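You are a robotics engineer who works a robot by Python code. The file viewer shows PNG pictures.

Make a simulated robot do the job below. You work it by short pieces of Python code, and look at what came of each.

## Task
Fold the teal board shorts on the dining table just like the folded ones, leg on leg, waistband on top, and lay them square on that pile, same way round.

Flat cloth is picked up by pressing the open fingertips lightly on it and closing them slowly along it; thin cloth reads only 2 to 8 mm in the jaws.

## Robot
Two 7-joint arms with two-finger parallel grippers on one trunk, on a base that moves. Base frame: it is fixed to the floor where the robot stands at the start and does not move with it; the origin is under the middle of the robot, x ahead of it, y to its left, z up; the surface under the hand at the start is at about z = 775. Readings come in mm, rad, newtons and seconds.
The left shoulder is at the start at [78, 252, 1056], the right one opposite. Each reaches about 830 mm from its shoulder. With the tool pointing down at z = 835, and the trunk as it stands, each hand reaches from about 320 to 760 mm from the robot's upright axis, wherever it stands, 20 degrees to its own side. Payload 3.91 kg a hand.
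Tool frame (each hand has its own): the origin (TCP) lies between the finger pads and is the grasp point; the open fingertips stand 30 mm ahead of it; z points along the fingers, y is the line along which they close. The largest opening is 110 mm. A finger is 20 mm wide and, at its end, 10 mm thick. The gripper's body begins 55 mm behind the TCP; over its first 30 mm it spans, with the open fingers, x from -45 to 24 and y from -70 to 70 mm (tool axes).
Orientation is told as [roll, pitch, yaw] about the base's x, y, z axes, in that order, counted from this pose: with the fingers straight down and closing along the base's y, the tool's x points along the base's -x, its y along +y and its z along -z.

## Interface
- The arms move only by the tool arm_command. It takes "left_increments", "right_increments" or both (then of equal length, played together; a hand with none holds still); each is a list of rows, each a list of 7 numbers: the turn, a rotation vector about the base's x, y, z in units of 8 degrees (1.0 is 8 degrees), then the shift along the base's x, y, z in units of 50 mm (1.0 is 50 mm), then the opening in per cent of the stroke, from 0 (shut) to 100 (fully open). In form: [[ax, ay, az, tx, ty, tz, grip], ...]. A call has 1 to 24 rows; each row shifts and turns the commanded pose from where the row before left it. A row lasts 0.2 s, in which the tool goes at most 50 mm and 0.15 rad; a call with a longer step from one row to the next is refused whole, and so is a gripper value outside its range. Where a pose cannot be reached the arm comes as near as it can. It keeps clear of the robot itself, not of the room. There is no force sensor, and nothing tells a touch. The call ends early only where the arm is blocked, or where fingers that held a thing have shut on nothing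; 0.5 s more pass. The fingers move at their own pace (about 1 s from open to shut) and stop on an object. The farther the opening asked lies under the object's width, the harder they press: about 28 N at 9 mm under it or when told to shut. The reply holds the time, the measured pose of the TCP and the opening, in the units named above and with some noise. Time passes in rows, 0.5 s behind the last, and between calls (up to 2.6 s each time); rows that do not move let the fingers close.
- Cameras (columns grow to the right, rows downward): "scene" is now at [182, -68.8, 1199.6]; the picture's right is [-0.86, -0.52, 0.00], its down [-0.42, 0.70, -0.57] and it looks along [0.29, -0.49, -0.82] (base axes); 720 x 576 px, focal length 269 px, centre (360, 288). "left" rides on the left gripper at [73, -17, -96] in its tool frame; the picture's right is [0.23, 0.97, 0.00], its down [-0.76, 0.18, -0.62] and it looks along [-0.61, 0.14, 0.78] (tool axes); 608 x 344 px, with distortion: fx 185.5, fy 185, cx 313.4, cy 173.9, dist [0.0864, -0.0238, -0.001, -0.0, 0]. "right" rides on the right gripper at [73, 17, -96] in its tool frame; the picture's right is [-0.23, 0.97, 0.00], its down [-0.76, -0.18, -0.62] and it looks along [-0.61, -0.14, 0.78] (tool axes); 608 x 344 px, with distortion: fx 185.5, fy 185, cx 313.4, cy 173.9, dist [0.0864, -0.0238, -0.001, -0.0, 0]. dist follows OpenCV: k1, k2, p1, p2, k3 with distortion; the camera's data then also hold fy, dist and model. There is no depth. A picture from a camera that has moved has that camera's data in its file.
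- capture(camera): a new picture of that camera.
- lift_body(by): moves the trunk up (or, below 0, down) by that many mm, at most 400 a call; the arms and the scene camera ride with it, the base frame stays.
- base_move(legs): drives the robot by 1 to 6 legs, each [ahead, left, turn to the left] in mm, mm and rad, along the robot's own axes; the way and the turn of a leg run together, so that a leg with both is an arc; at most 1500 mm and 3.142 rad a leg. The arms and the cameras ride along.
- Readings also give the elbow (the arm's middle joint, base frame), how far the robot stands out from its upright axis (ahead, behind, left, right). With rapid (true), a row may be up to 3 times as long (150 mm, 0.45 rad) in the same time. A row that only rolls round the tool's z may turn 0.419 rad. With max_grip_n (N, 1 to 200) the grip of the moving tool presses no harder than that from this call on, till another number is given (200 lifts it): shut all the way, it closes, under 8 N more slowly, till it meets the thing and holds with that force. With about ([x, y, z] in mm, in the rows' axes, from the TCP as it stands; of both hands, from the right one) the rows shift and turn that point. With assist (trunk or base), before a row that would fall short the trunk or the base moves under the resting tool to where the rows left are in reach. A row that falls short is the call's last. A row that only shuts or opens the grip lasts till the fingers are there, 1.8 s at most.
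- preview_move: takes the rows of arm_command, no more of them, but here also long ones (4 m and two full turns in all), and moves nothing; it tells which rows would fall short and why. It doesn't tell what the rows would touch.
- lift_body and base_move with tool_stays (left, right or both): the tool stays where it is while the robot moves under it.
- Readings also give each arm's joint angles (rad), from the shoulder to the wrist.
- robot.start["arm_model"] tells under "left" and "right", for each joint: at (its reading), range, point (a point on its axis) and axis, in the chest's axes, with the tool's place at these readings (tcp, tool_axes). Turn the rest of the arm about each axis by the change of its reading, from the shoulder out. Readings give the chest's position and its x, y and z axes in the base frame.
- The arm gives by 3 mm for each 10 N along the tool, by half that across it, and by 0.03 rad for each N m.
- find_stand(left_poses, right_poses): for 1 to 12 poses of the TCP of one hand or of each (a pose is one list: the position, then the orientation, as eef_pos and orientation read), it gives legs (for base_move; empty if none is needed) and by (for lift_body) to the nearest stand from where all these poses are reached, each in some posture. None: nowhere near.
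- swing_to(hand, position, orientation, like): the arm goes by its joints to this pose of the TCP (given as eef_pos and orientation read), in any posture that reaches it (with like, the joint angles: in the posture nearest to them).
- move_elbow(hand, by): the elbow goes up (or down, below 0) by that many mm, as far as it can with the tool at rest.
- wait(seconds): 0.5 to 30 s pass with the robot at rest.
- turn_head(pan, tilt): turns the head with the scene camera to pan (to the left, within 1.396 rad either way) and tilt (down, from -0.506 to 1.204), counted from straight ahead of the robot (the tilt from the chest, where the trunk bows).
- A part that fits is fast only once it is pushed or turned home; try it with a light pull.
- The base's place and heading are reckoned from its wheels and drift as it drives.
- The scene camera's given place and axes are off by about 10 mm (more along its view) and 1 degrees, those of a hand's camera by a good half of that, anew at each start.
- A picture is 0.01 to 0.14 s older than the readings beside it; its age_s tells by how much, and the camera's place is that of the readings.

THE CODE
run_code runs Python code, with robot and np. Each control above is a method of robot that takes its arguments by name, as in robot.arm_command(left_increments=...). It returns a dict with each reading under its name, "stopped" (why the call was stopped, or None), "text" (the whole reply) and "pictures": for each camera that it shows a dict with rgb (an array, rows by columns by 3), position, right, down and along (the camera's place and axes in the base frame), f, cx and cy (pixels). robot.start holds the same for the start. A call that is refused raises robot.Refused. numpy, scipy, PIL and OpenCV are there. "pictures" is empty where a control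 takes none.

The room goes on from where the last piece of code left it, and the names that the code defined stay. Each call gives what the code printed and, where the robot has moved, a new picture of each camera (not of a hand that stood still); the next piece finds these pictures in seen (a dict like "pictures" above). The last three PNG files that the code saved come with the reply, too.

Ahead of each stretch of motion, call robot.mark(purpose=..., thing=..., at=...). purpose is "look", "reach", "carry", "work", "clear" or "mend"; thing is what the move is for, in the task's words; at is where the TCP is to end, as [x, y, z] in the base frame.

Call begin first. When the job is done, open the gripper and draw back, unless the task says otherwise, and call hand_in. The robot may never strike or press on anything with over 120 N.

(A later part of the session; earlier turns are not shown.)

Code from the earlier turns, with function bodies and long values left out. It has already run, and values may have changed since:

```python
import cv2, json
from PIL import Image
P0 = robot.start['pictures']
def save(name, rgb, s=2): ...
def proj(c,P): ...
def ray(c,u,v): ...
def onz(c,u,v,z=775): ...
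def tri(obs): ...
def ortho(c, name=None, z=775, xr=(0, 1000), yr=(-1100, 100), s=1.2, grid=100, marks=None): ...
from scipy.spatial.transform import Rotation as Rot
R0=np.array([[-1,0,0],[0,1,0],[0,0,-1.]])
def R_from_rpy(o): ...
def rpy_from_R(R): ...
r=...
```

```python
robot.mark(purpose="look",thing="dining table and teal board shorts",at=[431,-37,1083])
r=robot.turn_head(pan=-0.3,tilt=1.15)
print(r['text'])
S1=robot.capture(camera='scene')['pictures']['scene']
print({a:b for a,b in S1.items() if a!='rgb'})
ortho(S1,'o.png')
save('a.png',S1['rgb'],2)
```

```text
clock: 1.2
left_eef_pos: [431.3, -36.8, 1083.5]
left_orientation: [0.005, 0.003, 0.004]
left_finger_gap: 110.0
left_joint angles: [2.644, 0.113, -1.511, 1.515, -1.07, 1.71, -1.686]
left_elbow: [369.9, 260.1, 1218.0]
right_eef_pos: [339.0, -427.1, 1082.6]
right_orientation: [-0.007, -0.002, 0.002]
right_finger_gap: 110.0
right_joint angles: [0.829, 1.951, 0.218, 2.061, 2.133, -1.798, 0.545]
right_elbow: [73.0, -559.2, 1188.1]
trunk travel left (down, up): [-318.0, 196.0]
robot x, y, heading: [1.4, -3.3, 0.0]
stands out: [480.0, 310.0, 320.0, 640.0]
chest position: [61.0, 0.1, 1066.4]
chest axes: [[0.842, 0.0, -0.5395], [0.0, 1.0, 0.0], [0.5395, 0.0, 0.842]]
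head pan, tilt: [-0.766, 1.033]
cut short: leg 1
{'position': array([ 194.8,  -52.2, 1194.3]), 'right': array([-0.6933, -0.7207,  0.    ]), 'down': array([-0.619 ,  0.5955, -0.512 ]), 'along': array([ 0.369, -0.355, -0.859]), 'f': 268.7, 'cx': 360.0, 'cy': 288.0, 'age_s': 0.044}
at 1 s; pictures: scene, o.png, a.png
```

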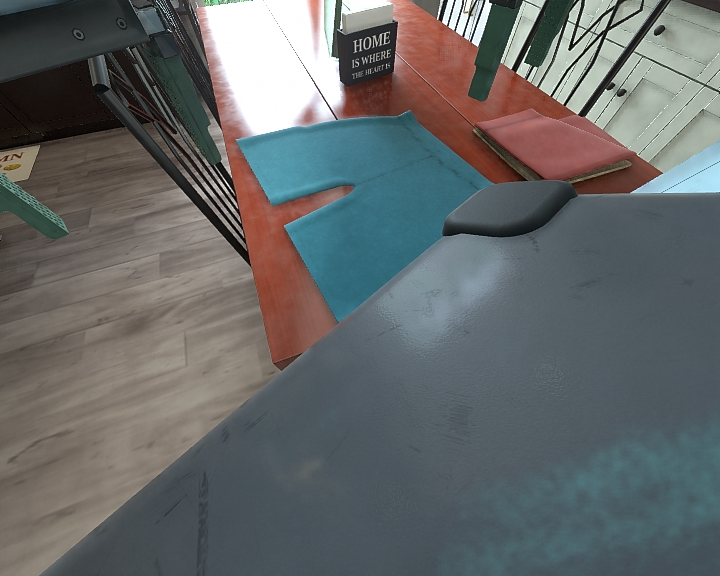

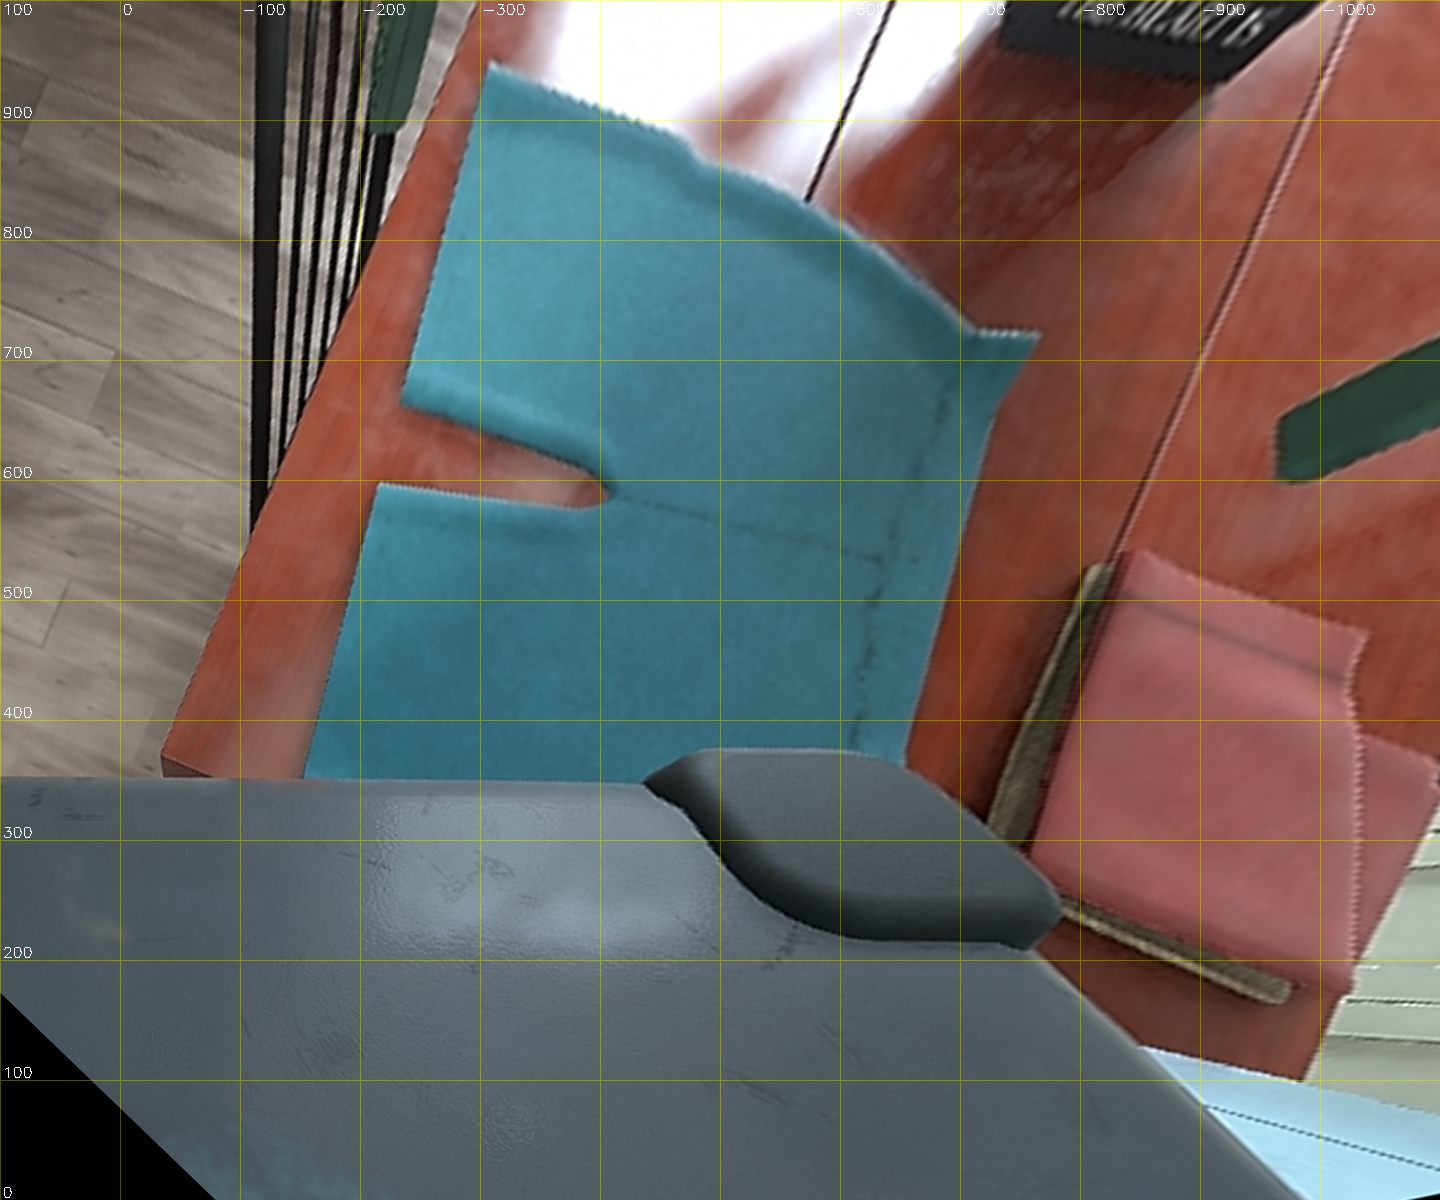

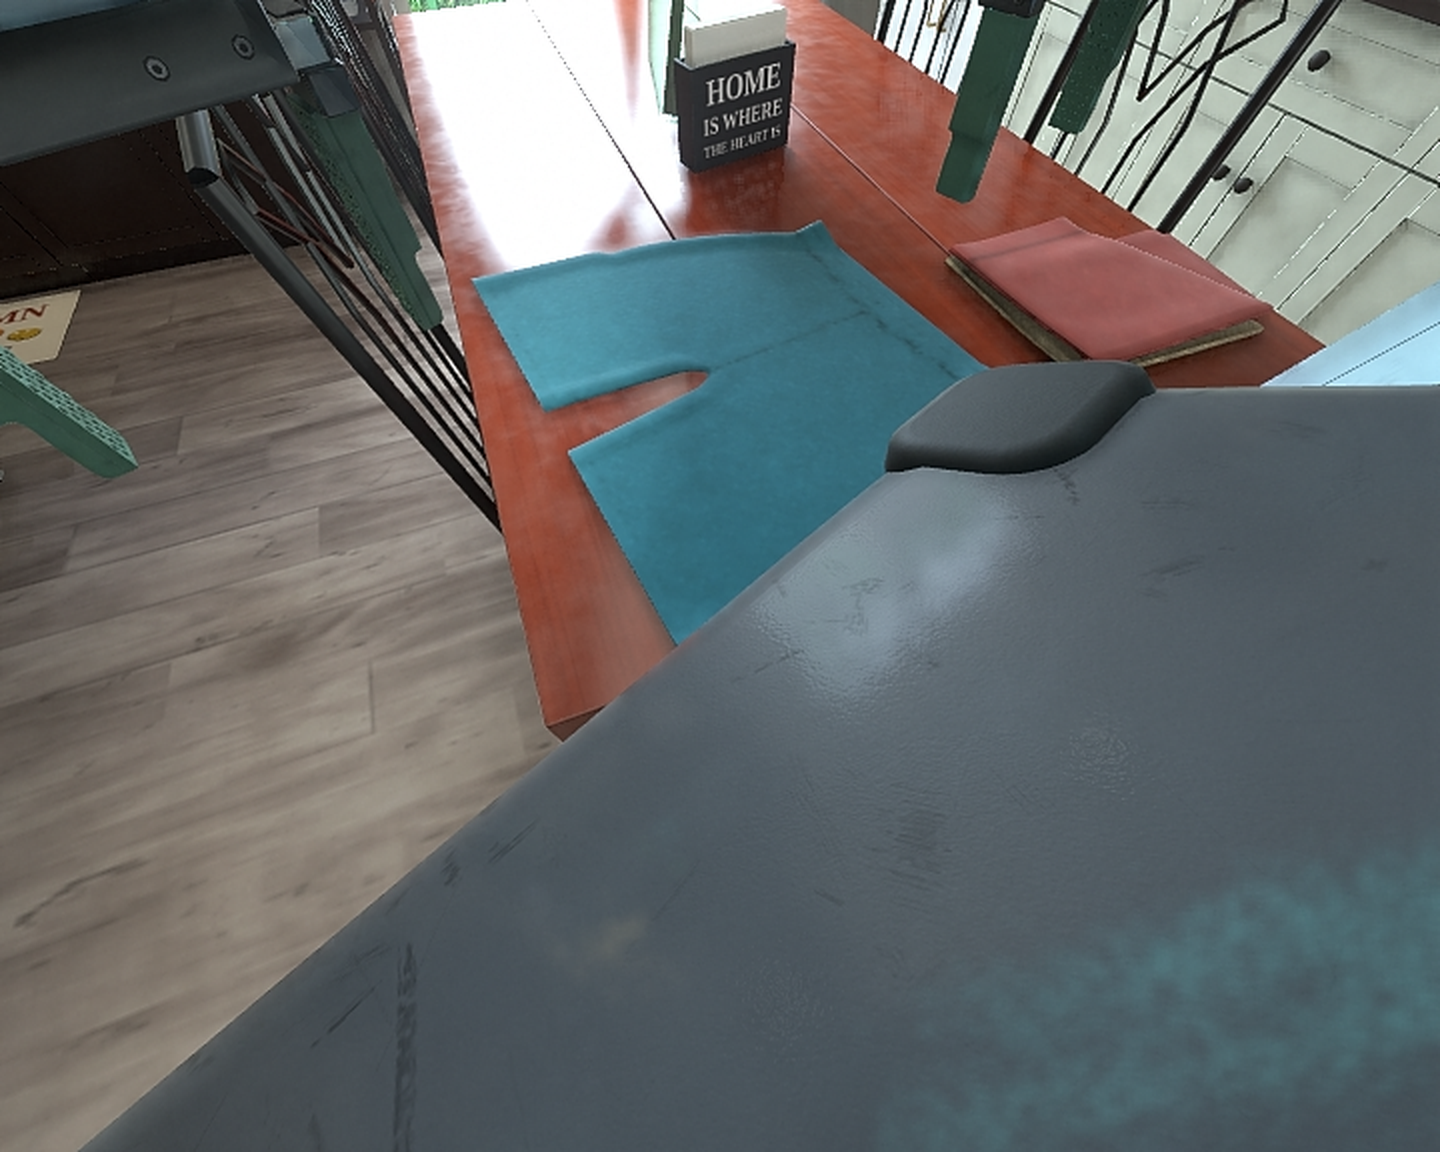

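```python
from scipy.spatial.transform import Slerp
from scipy.interpolate import PchipInterpolator
ST=dict(r)
def upd(r):
    global ST
    for k,v in r.items():
        if k not in('pictures',): ST[k]=v
    return r
def pose(h): return np.array(ST[h+'_eef_pos'],float), R_from_rpy(ST[h+'_orientation'])
def Rz(a): return Rot.from_euler('z',a,degrees=True).as_matrix()
def Ry(a): return Rot.from_euler('y',a,degrees=True).as_matrix()
def Rx(a): return Rot.from_euler('x',a,degrees=True).as_matrix()
def TR(yaw=0,fwd=0,side=0):
    # fwd: fingers lean toward the hand's heading; side: fingers lean to its left
    return Rz(yaw)@Ry(-fwd)@Rx(side)@R0
def rows_from(p0,R_0,poses):
    out=[];p,R=np.array(p0,float),R_0
    for (q,Q,g) in poses:
        rv=Rot.from_matrix(Q@R.T).as_rotvec()/np.radians(8)
        out.append([*map(float,rv),*map(float,(np.array(q)-p)/50),float(g)]); p,R=np.array(q,float),Q
    return out
def path(start,way):
    # way: list of (row index, pos, R, grip); start=(pos,R,grip) ; smooth through the points
    t=[0]+[w[0] for w in way]; P=np.array([start[0]]+[w[1] for w in way],float)
    G=[start[2]]+[w[3] for w in way]
    f=PchipInterpolator(t,P,axis=0); s=Slerp(t,Rot.from_matrix(np.array([start[1]]+[w[2] for w in way])))
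    return [(f(i),s(i).as_matrix(),float(np.interp(i,t,G))) for i in range(1,t[-1]+1)]
def chk(rows):
    a=np.array(rows); return len(rows),round(np.linalg.norm(a[:,3:6],axis=1).max()*50,1),round(np.radians(8)*np.linalg.norm(a[:,:3],axis=1).max(),3)
def brief(r):
    for k in ['stopped','clock','left_eef_pos','left_orientation','left_finger_gap','left_joint angles','left_elbow','right_eef_pos','right_orientation','right_finger_gap','right_joint angles','right_elbow','robot x, y, heading','chest position']:
        if k in r: print(k,r[k])
    known=set(robot.start['text'].split('\n')[i].split(':')[0] for i in range(len(robot.start['text'].split('\n'))))
    for l in r['text'].split('\n'):
        if l.split(':')[0] not in known: print('>>',l)
AM=robot.start['arm_model']
def fk(h,q,cp=None,ca=None):
    m=AM[h]; T=np.eye(4); pts=[]
    for i in range(7):
        a=np.array(m['axis'][i]); a=a/np.linalg.norm(a); p=np.array(m['point'][i])
        pts.append((T@np.r_[p,1])[:3])
        Rm=Rot.from_rotvec(a*(q[i]-m['at'][i])).as_matrix(); M=np.eye(4); M[:3,:3]=Rm; M[:3,3]=p-Rm@p; T=T@M
    tcp=(T@np.r_[m['tcp'],1])[:3]; Rt=T[:3,:3]@np.array(m['tool_axes']).T
    cp=np.array(ST['chest position'] if cp is None else cp); C=np.array(ST['chest axes'] if ca is None else ca).T
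    return cp+C@tcp,C@Rt,np.array([cp+C@p for p in pts])
print(fk('left',ST['left_joint angles']))
p,R=pose('left')
pl=path((p,R,100),[(10,[350,300,980],TR(-75,0),60)])
rows=rows_from(p,R,pl); print(chk(rows))
print(robot.preview_move(left_increments=rows)['text'])
```

```text
(array([ 430.99996982,  -36.34685424, 1083.45419554]), array([[-1.0000171 , -0.00395399, -0.00434758],
       [-0.00401996,  0.99999673,  0.00501917],
       [ 0.00434442,  0.00512603, -1.00001631]]), array([[  77.84      ,  182.1       , 1055.61      ],
       [  77.84      ,  252.1       , 1055.61      ],
       [ 164.70854462,  263.32480026, 1103.51269773],
       [ 369.6172982 ,  259.88370127, 1218.30968933],
       [ 407.18975195,  168.17743807, 1245.65405574],
       [ 431.83455327,  -37.32646231, 1273.43163907],
       [ 431.63659042,  -37.10342289, 1218.44769253]]))
(10, np.float64(36.2), np.float64(0.131))
left hand would fall short: row 10 (row 10: joint 6, 7 at its end (1 is at the shoulder); short by 31.0 mm and 0.105 rad; another posture of the arm reaches the last pose; with assist the robot looks for a place from which the rows are in reach)
at 1 s; pictures: scene
```

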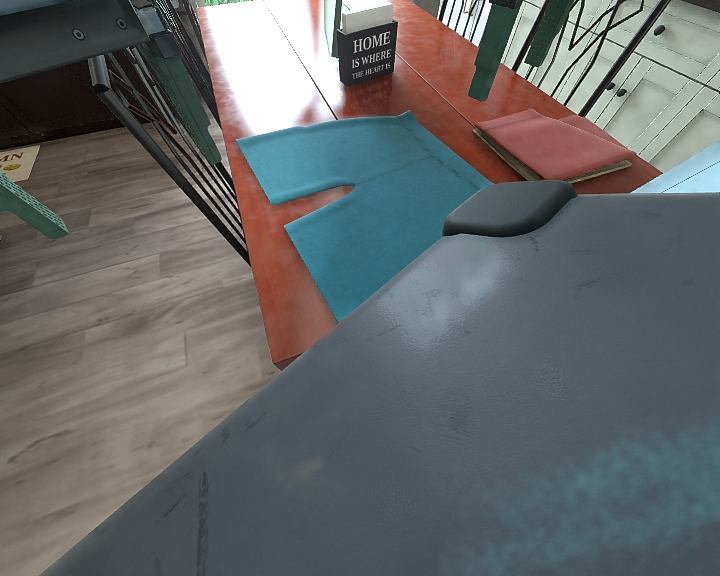

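```python
save('a.png',P0['left']['rgb'],2.5)
save('b.png',S1['rgb'][0:300,0:300],4)
print(tri([(P0['left'],291,112),(S1,101,88)]))
print('corner',tri([(P0['left'],332,36),(S1,273,362),(P0['right'],554,28)]))
print('crotch',tri([(P0['left'],127,110),(S1,355,187),(P0['right'],345,170),(P0['scene'],291,217)]))
print('waist far',tri([(S1,410,110),(P0['right'],250,216),(P0['scene'],329,137)]))
print('pile far-left',tri([(S1,476,124),(P0['right'],197,181),(P0['scene'],391.5,140.5)]))
print('pile near-left',tri([(P0['right'],155.5,68),(P0['scene'],462,182)]))
print('pile far-right',tri([(P0['right'],116,174),(P0['scene'],435.5,121)]))
```

```text
(array([ 375.9878822 ,  -60.15428886, 1136.59580446]), [array([-20.4,  -6.3]), array([-11.1,   3.2])])
corner (array([373.26728966, -25.73920365, 767.12589229]), [array([-5.8, -0.2]), array([-3.6,  4.7]), array([ 1.8, -0.2])])
crotch (array([ 583.65966064, -401.47589022,  775.68688456]), [array([-8. , -5.8]), array([-2.7,  0.6]), array([-1.7, -0. ]), array([-4.8,  1.1])])
waist far (array([ 670.91769033, -703.96832649,  811.23776869]), [array([1. , 0.3]), array([0. , 0.3]), array([-0.8,  0.1])])
pile far-left (array([ 502.6005299 , -764.99583328,  818.05452456]), [array([ 1. , -0.5]), array([-0.3, -0.5]), array([-1.2,  0.3])])
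pile near-left (array([ 269.64963214, -677.60529485,  820.50134515]), [array([-1.2, -1.1]), array([-0.8, -0. ])])
pile far-right (array([ 434.04171996, -910.47204261,  831.46567147]), [array([-1.3, -1.1]), array([-1. , -0.4])])
at 1 s; pictures: a.png, b.png
```

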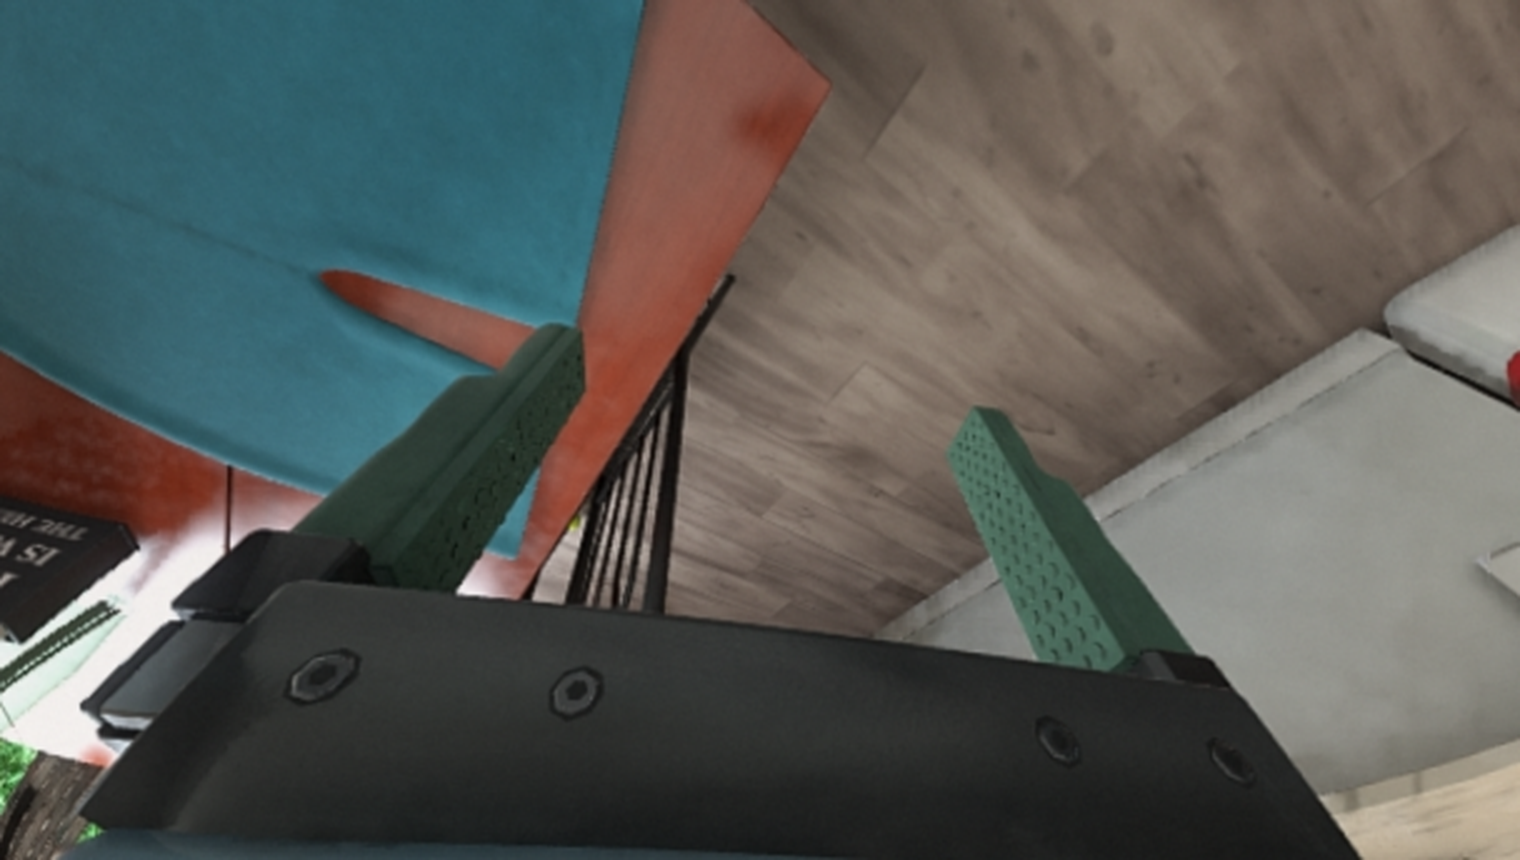

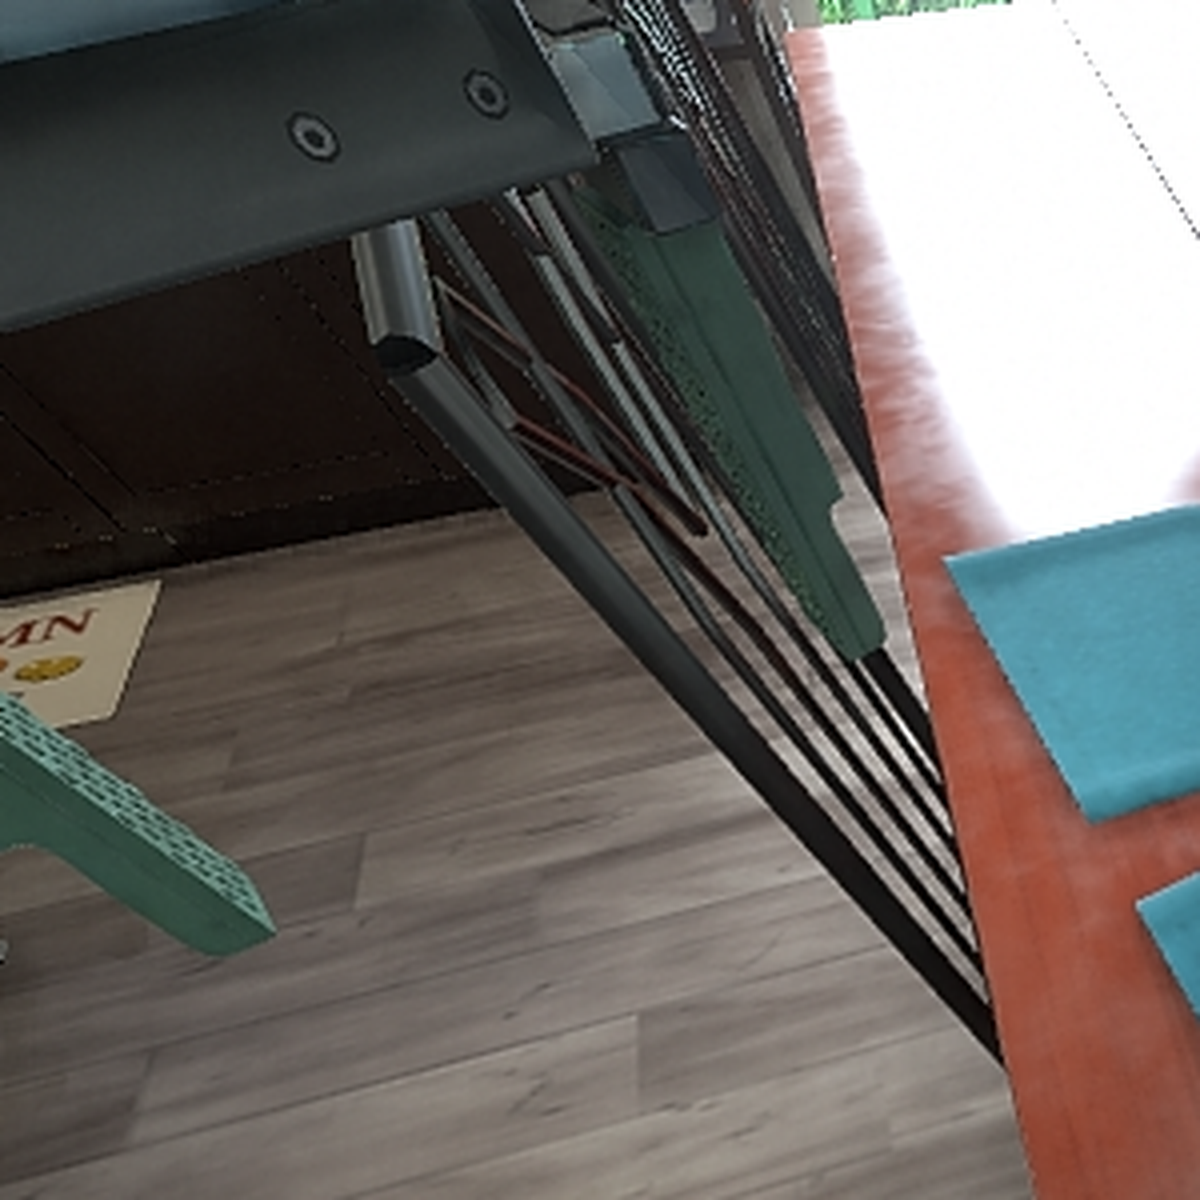

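```python
print('chair foot',onz(P0['left'],292,111,0))
d=ray(S1,101,88)
for x in (740,780,820): print(S1['position']+d*(x-S1['position'][0])/d[0])
p,R=pose('left')
pl=path((p,R,100),[(12,[465,130,1045],TR(92,0),75),(24,[480,250,1000],TR(184,0),50)])
rows=rows_from(p,R,pl); print(chk(rows))
print(robot.preview_move(left_increments=rows)['text'])
```

```text
chair foot [800.94308765 -80.45534042   0.        ]
[ 740.          -89.89148837 1020.36628036]
[ 780.          -92.65682134 1007.60518574]
[820.         -95.4221543  994.84409113]
(24, np.float64(16.4), np.float64(0.134))
every row is in reach
at 1 s; pictures: scene
```

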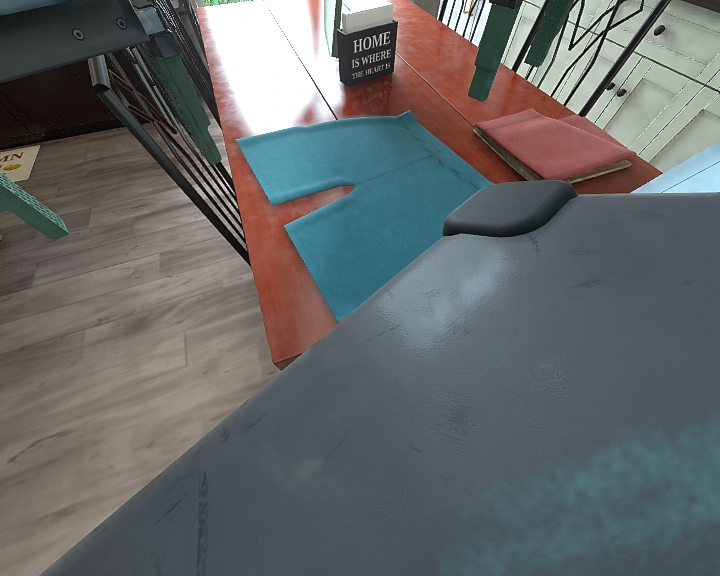

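```python
robot.mark(purpose="look",thing="room for the base under the dining table",at=[480,250,1000])
r=upd(robot.arm_command(left_increments=rows)); brief(r)
L1=robot.capture(camera='left')['pictures']['left']
save('a.png',L1['rgb'],2.5)
ortho(L1,'o.png',z=0,xr=(-500,1100),yr=(-1100,700),s=0.7)
```

```text
stopped None
clock 6.5
left_eef_pos [479.9, 250.2, 1000.0]
left_orientation [0.0, 0.001, -3.072]
left_finger_gap 54.1
left_joint angles [2.674, 0.874, -1.84, 1.892, -1.208, 1.607, 1.049]
left_elbow [285.0, 489.1, 1168.1]
right_eef_pos [339.0, -427.2, 1082.6]
right_orientation [-0.007, -0.002, 0.002]
right_finger_gap 110.0
right_joint angles [0.829, 1.951, 0.218, 2.061, 2.135, -1.798, 0.545]
right_elbow [72.9, -557.8, 1188.0]
robot x, y, heading [1.4, -3.3, 0.0]
chest position [61.1, 0.0, 1066.2]
>> left joints allow a turn about the tool's z of: [4.014, -1.92]
at 7 s; pictures: scene, left, a.png, o.png
```

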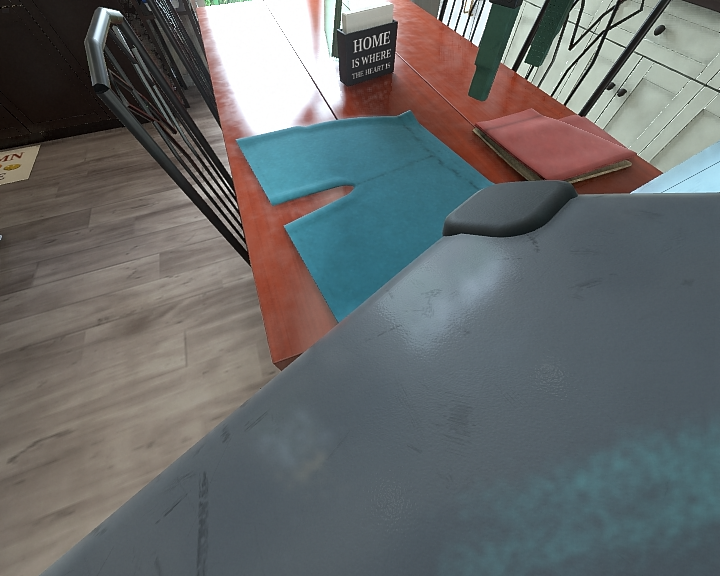

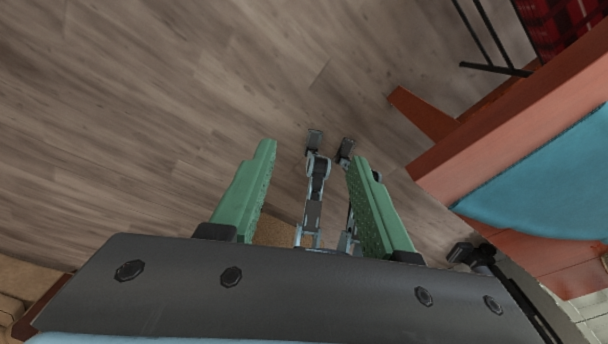

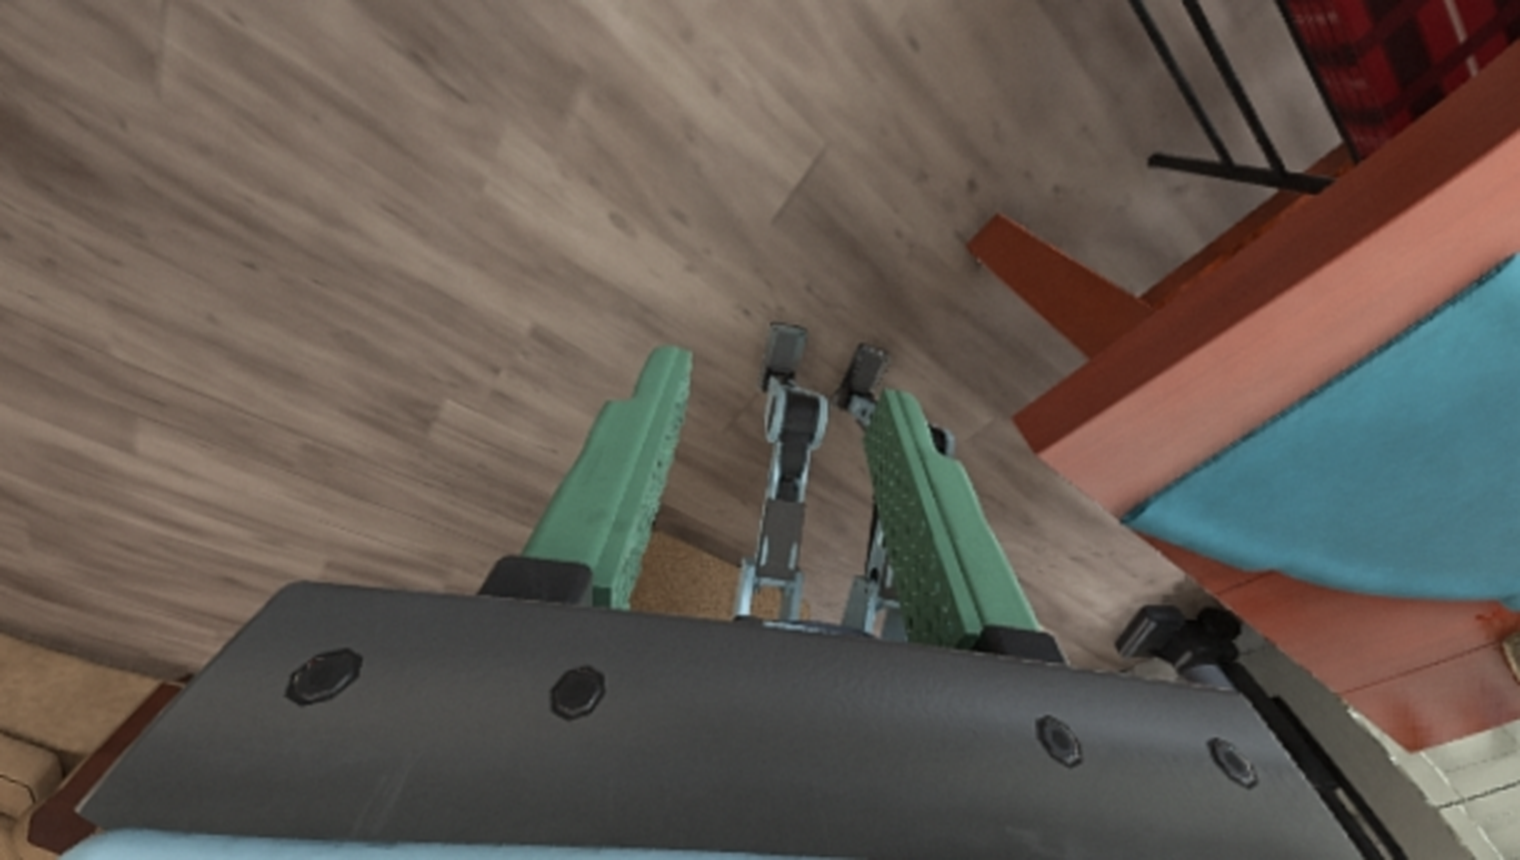

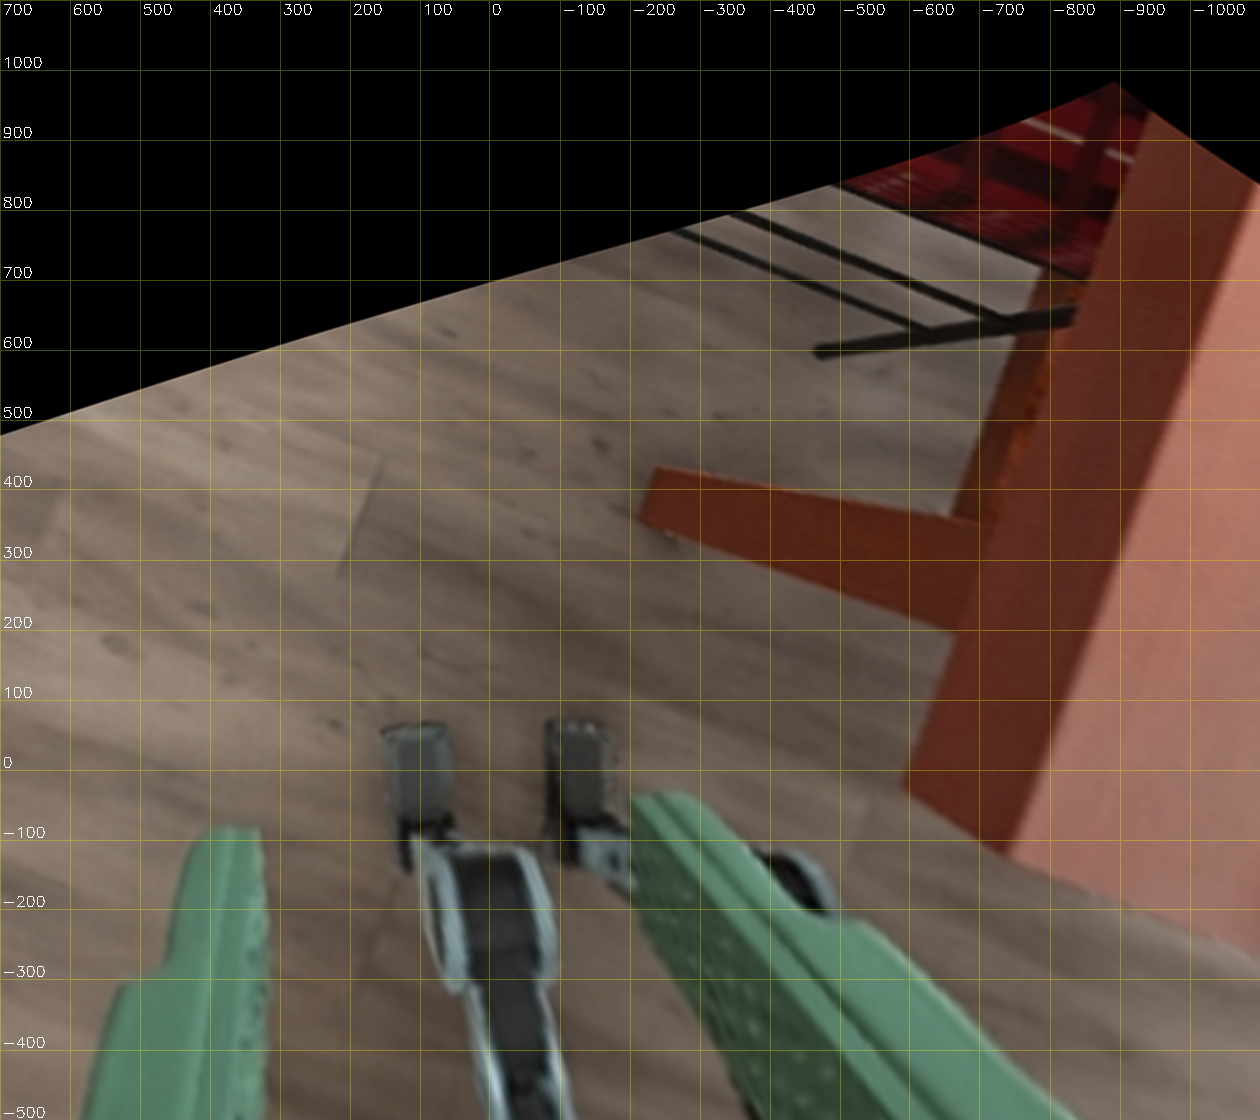

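```python
p,R=pose('left')
for d in [700,740,780,820,860]:
    for t in [30,50]:
        Q=Ry(-t)@TR(180,0)
        rows=rows_from(p,R,[([d,250,800],Q,50)])
        print(d,t,robot.preview_move(left_increments=rows)['text'])
```

```text
700 30 every row is in reach
700 50 every row is in reach
740 30 every row is in reach
740 50 every row is in reach
780 30 every row is in reach
780 50 every row is in reach
820 30 left hand would fall short: row 1 (row 1: the arm is stretched; short by 14.0 mm and 0.017 rad; the last pose is in reach with the trunk moved by -50.0 mm; with assist the robot looks for a place from which the rows are in reach)
820 50 every row is in reach
860 30 left hand would fall short: row 1 (row 1: the arm is stretched; short by 68.0 mm and 0.07 rad; no clear posture reaches the last pose from here; it does with the base 100.0 mm ahead and 0.0 to the left; with assist the robot looks for a place from which the rows are in reach)
860 50 left hand would fall short: row 1 (row 1: the arm is stretched; short by 10.0 mm and 0.017 rad; the last pose is in reach with the trunk moved by -50.0 mm; with assist the robot looks for a place from which the rows are in reach)
at 7 s; pictures: scene
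```

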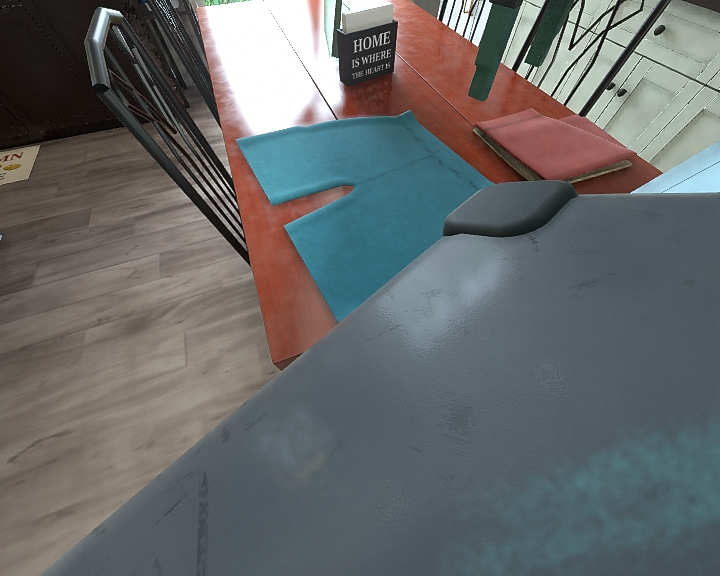

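```python
TA=np.radians(-22.0); nU=np.array([np.cos(TA),np.sin(TA)]); nV=np.array([-np.sin(TA),np.cos(TA)])
def uv(p): p=np.asarray(p)[...,:2]; return np.stack([p@nU,p@nV],-1)
def xy(u,v): return u*nU+v*nV
def leg_to(x,y,hd):
    x0,y0,h0=ST['robot x, y, heading']; th=hd-h0
    d=np.array([[np.cos(h0),np.sin(h0)],[-np.sin(h0),np.cos(h0)]])@np.array([x-x0,y-y0])
    V=np.eye(2) if abs(th)<1e-6 else np.array([[np.sin(th),-(1-np.cos(th))],[1-np.cos(th),np.sin(th)]])/th
    a=np.linalg.solve(V,d); return [float(a[0]),float(a[1]),float(th)]
LOG=[]
def snap(*cams):
    out={}
    for c in cams or ('scene','left','right'):
        rr=robot.capture(camera=c); out[c]=rr['pictures'][c]
    LOG.append((dict(ST),out)); return out
LOG.append((dict(robot.start),P0))
A1=snap()
t=xy(154,-185); leg=leg_to(t[0],t[1],np.radians(-25)); print(t,leg)
robot.mark(purpose="reach",thing="teal board shorts",at=[615,-205,1000])
r=upd(robot.base_move(legs=[leg])); brief(r)
r=upd(robot.turn_head(pan=0.0,tilt=0.92)); print(r['text'])
A2=snap()
for k in A2: ortho(A2[k],'o_%s.png'%k)
```

```text
[  73.48409382 -229.21842848] [120.22455409079907, -206.59638692175162, -0.4363323129985824]
stopped None
clock 9.3
left_eef_pos [612.8, -202.1, 1000.1]
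left_orientation [0.0, 0.002, 2.775]
left_finger_gap 54.1
left_joint angles [2.674, 0.874, -1.84, 1.892, -1.21, 1.606, 1.047]
left_elbow [536.8, 97.2, 1168.2]
right_eef_pos [199.8, -757.1, 1082.3]
right_orientation [-0.007, -0.002, -0.433]
right_finger_gap 110.0
right_joint angles [0.829, 1.951, 0.218, 2.061, 2.135, -1.798, 0.545]
right_elbow [-96.9, -764.0, 1188.0]
robot x, y, heading [72.9, -231.6, -0.433]
chest position [127.7, -252.7, 1066.1]
clock: 10.8
left_eef_pos: [612.7, -202.1, 1000.1]
left_orientation: [0.0, 0.002, 2.775]
left_finger_gap: 54.1
left_joint angles: [2.674, 0.874, -1.84, 1.892, -1.21, 1.606, 1.047]
left_elbow: [536.9, 96.1, 1168.1]
right_eef_pos: [199.7, -757.0, 1082.5]
right_orientation: [-0.007, -0.002, -0.433]
right_finger_gap: 110.0
right_joint angles: [0.829, 1.951, 0.218, 2.061, 2.135, -1.798, 0.545]
right_elbow: [-96.9, -764.0, 1188.0]
trunk travel left (down, up): [-318.0, 197.0]
robot x, y, heading: [72.9, -231.8, -0.433]
stands out: [580.0, 310.0, 560.0, 640.0]
chest position: [127.7, -252.5, 1066.1]
chest axes: [[0.7635, -0.3547, -0.5397], [0.4213, 0.9069, 0.0], [0.4894, -0.2274, 0.8419]]
head pan, tilt: [0.0, 0.92]
at 11 s; pictures: scene, right, left, o_scene.png, o_left.png, o_right.png
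```

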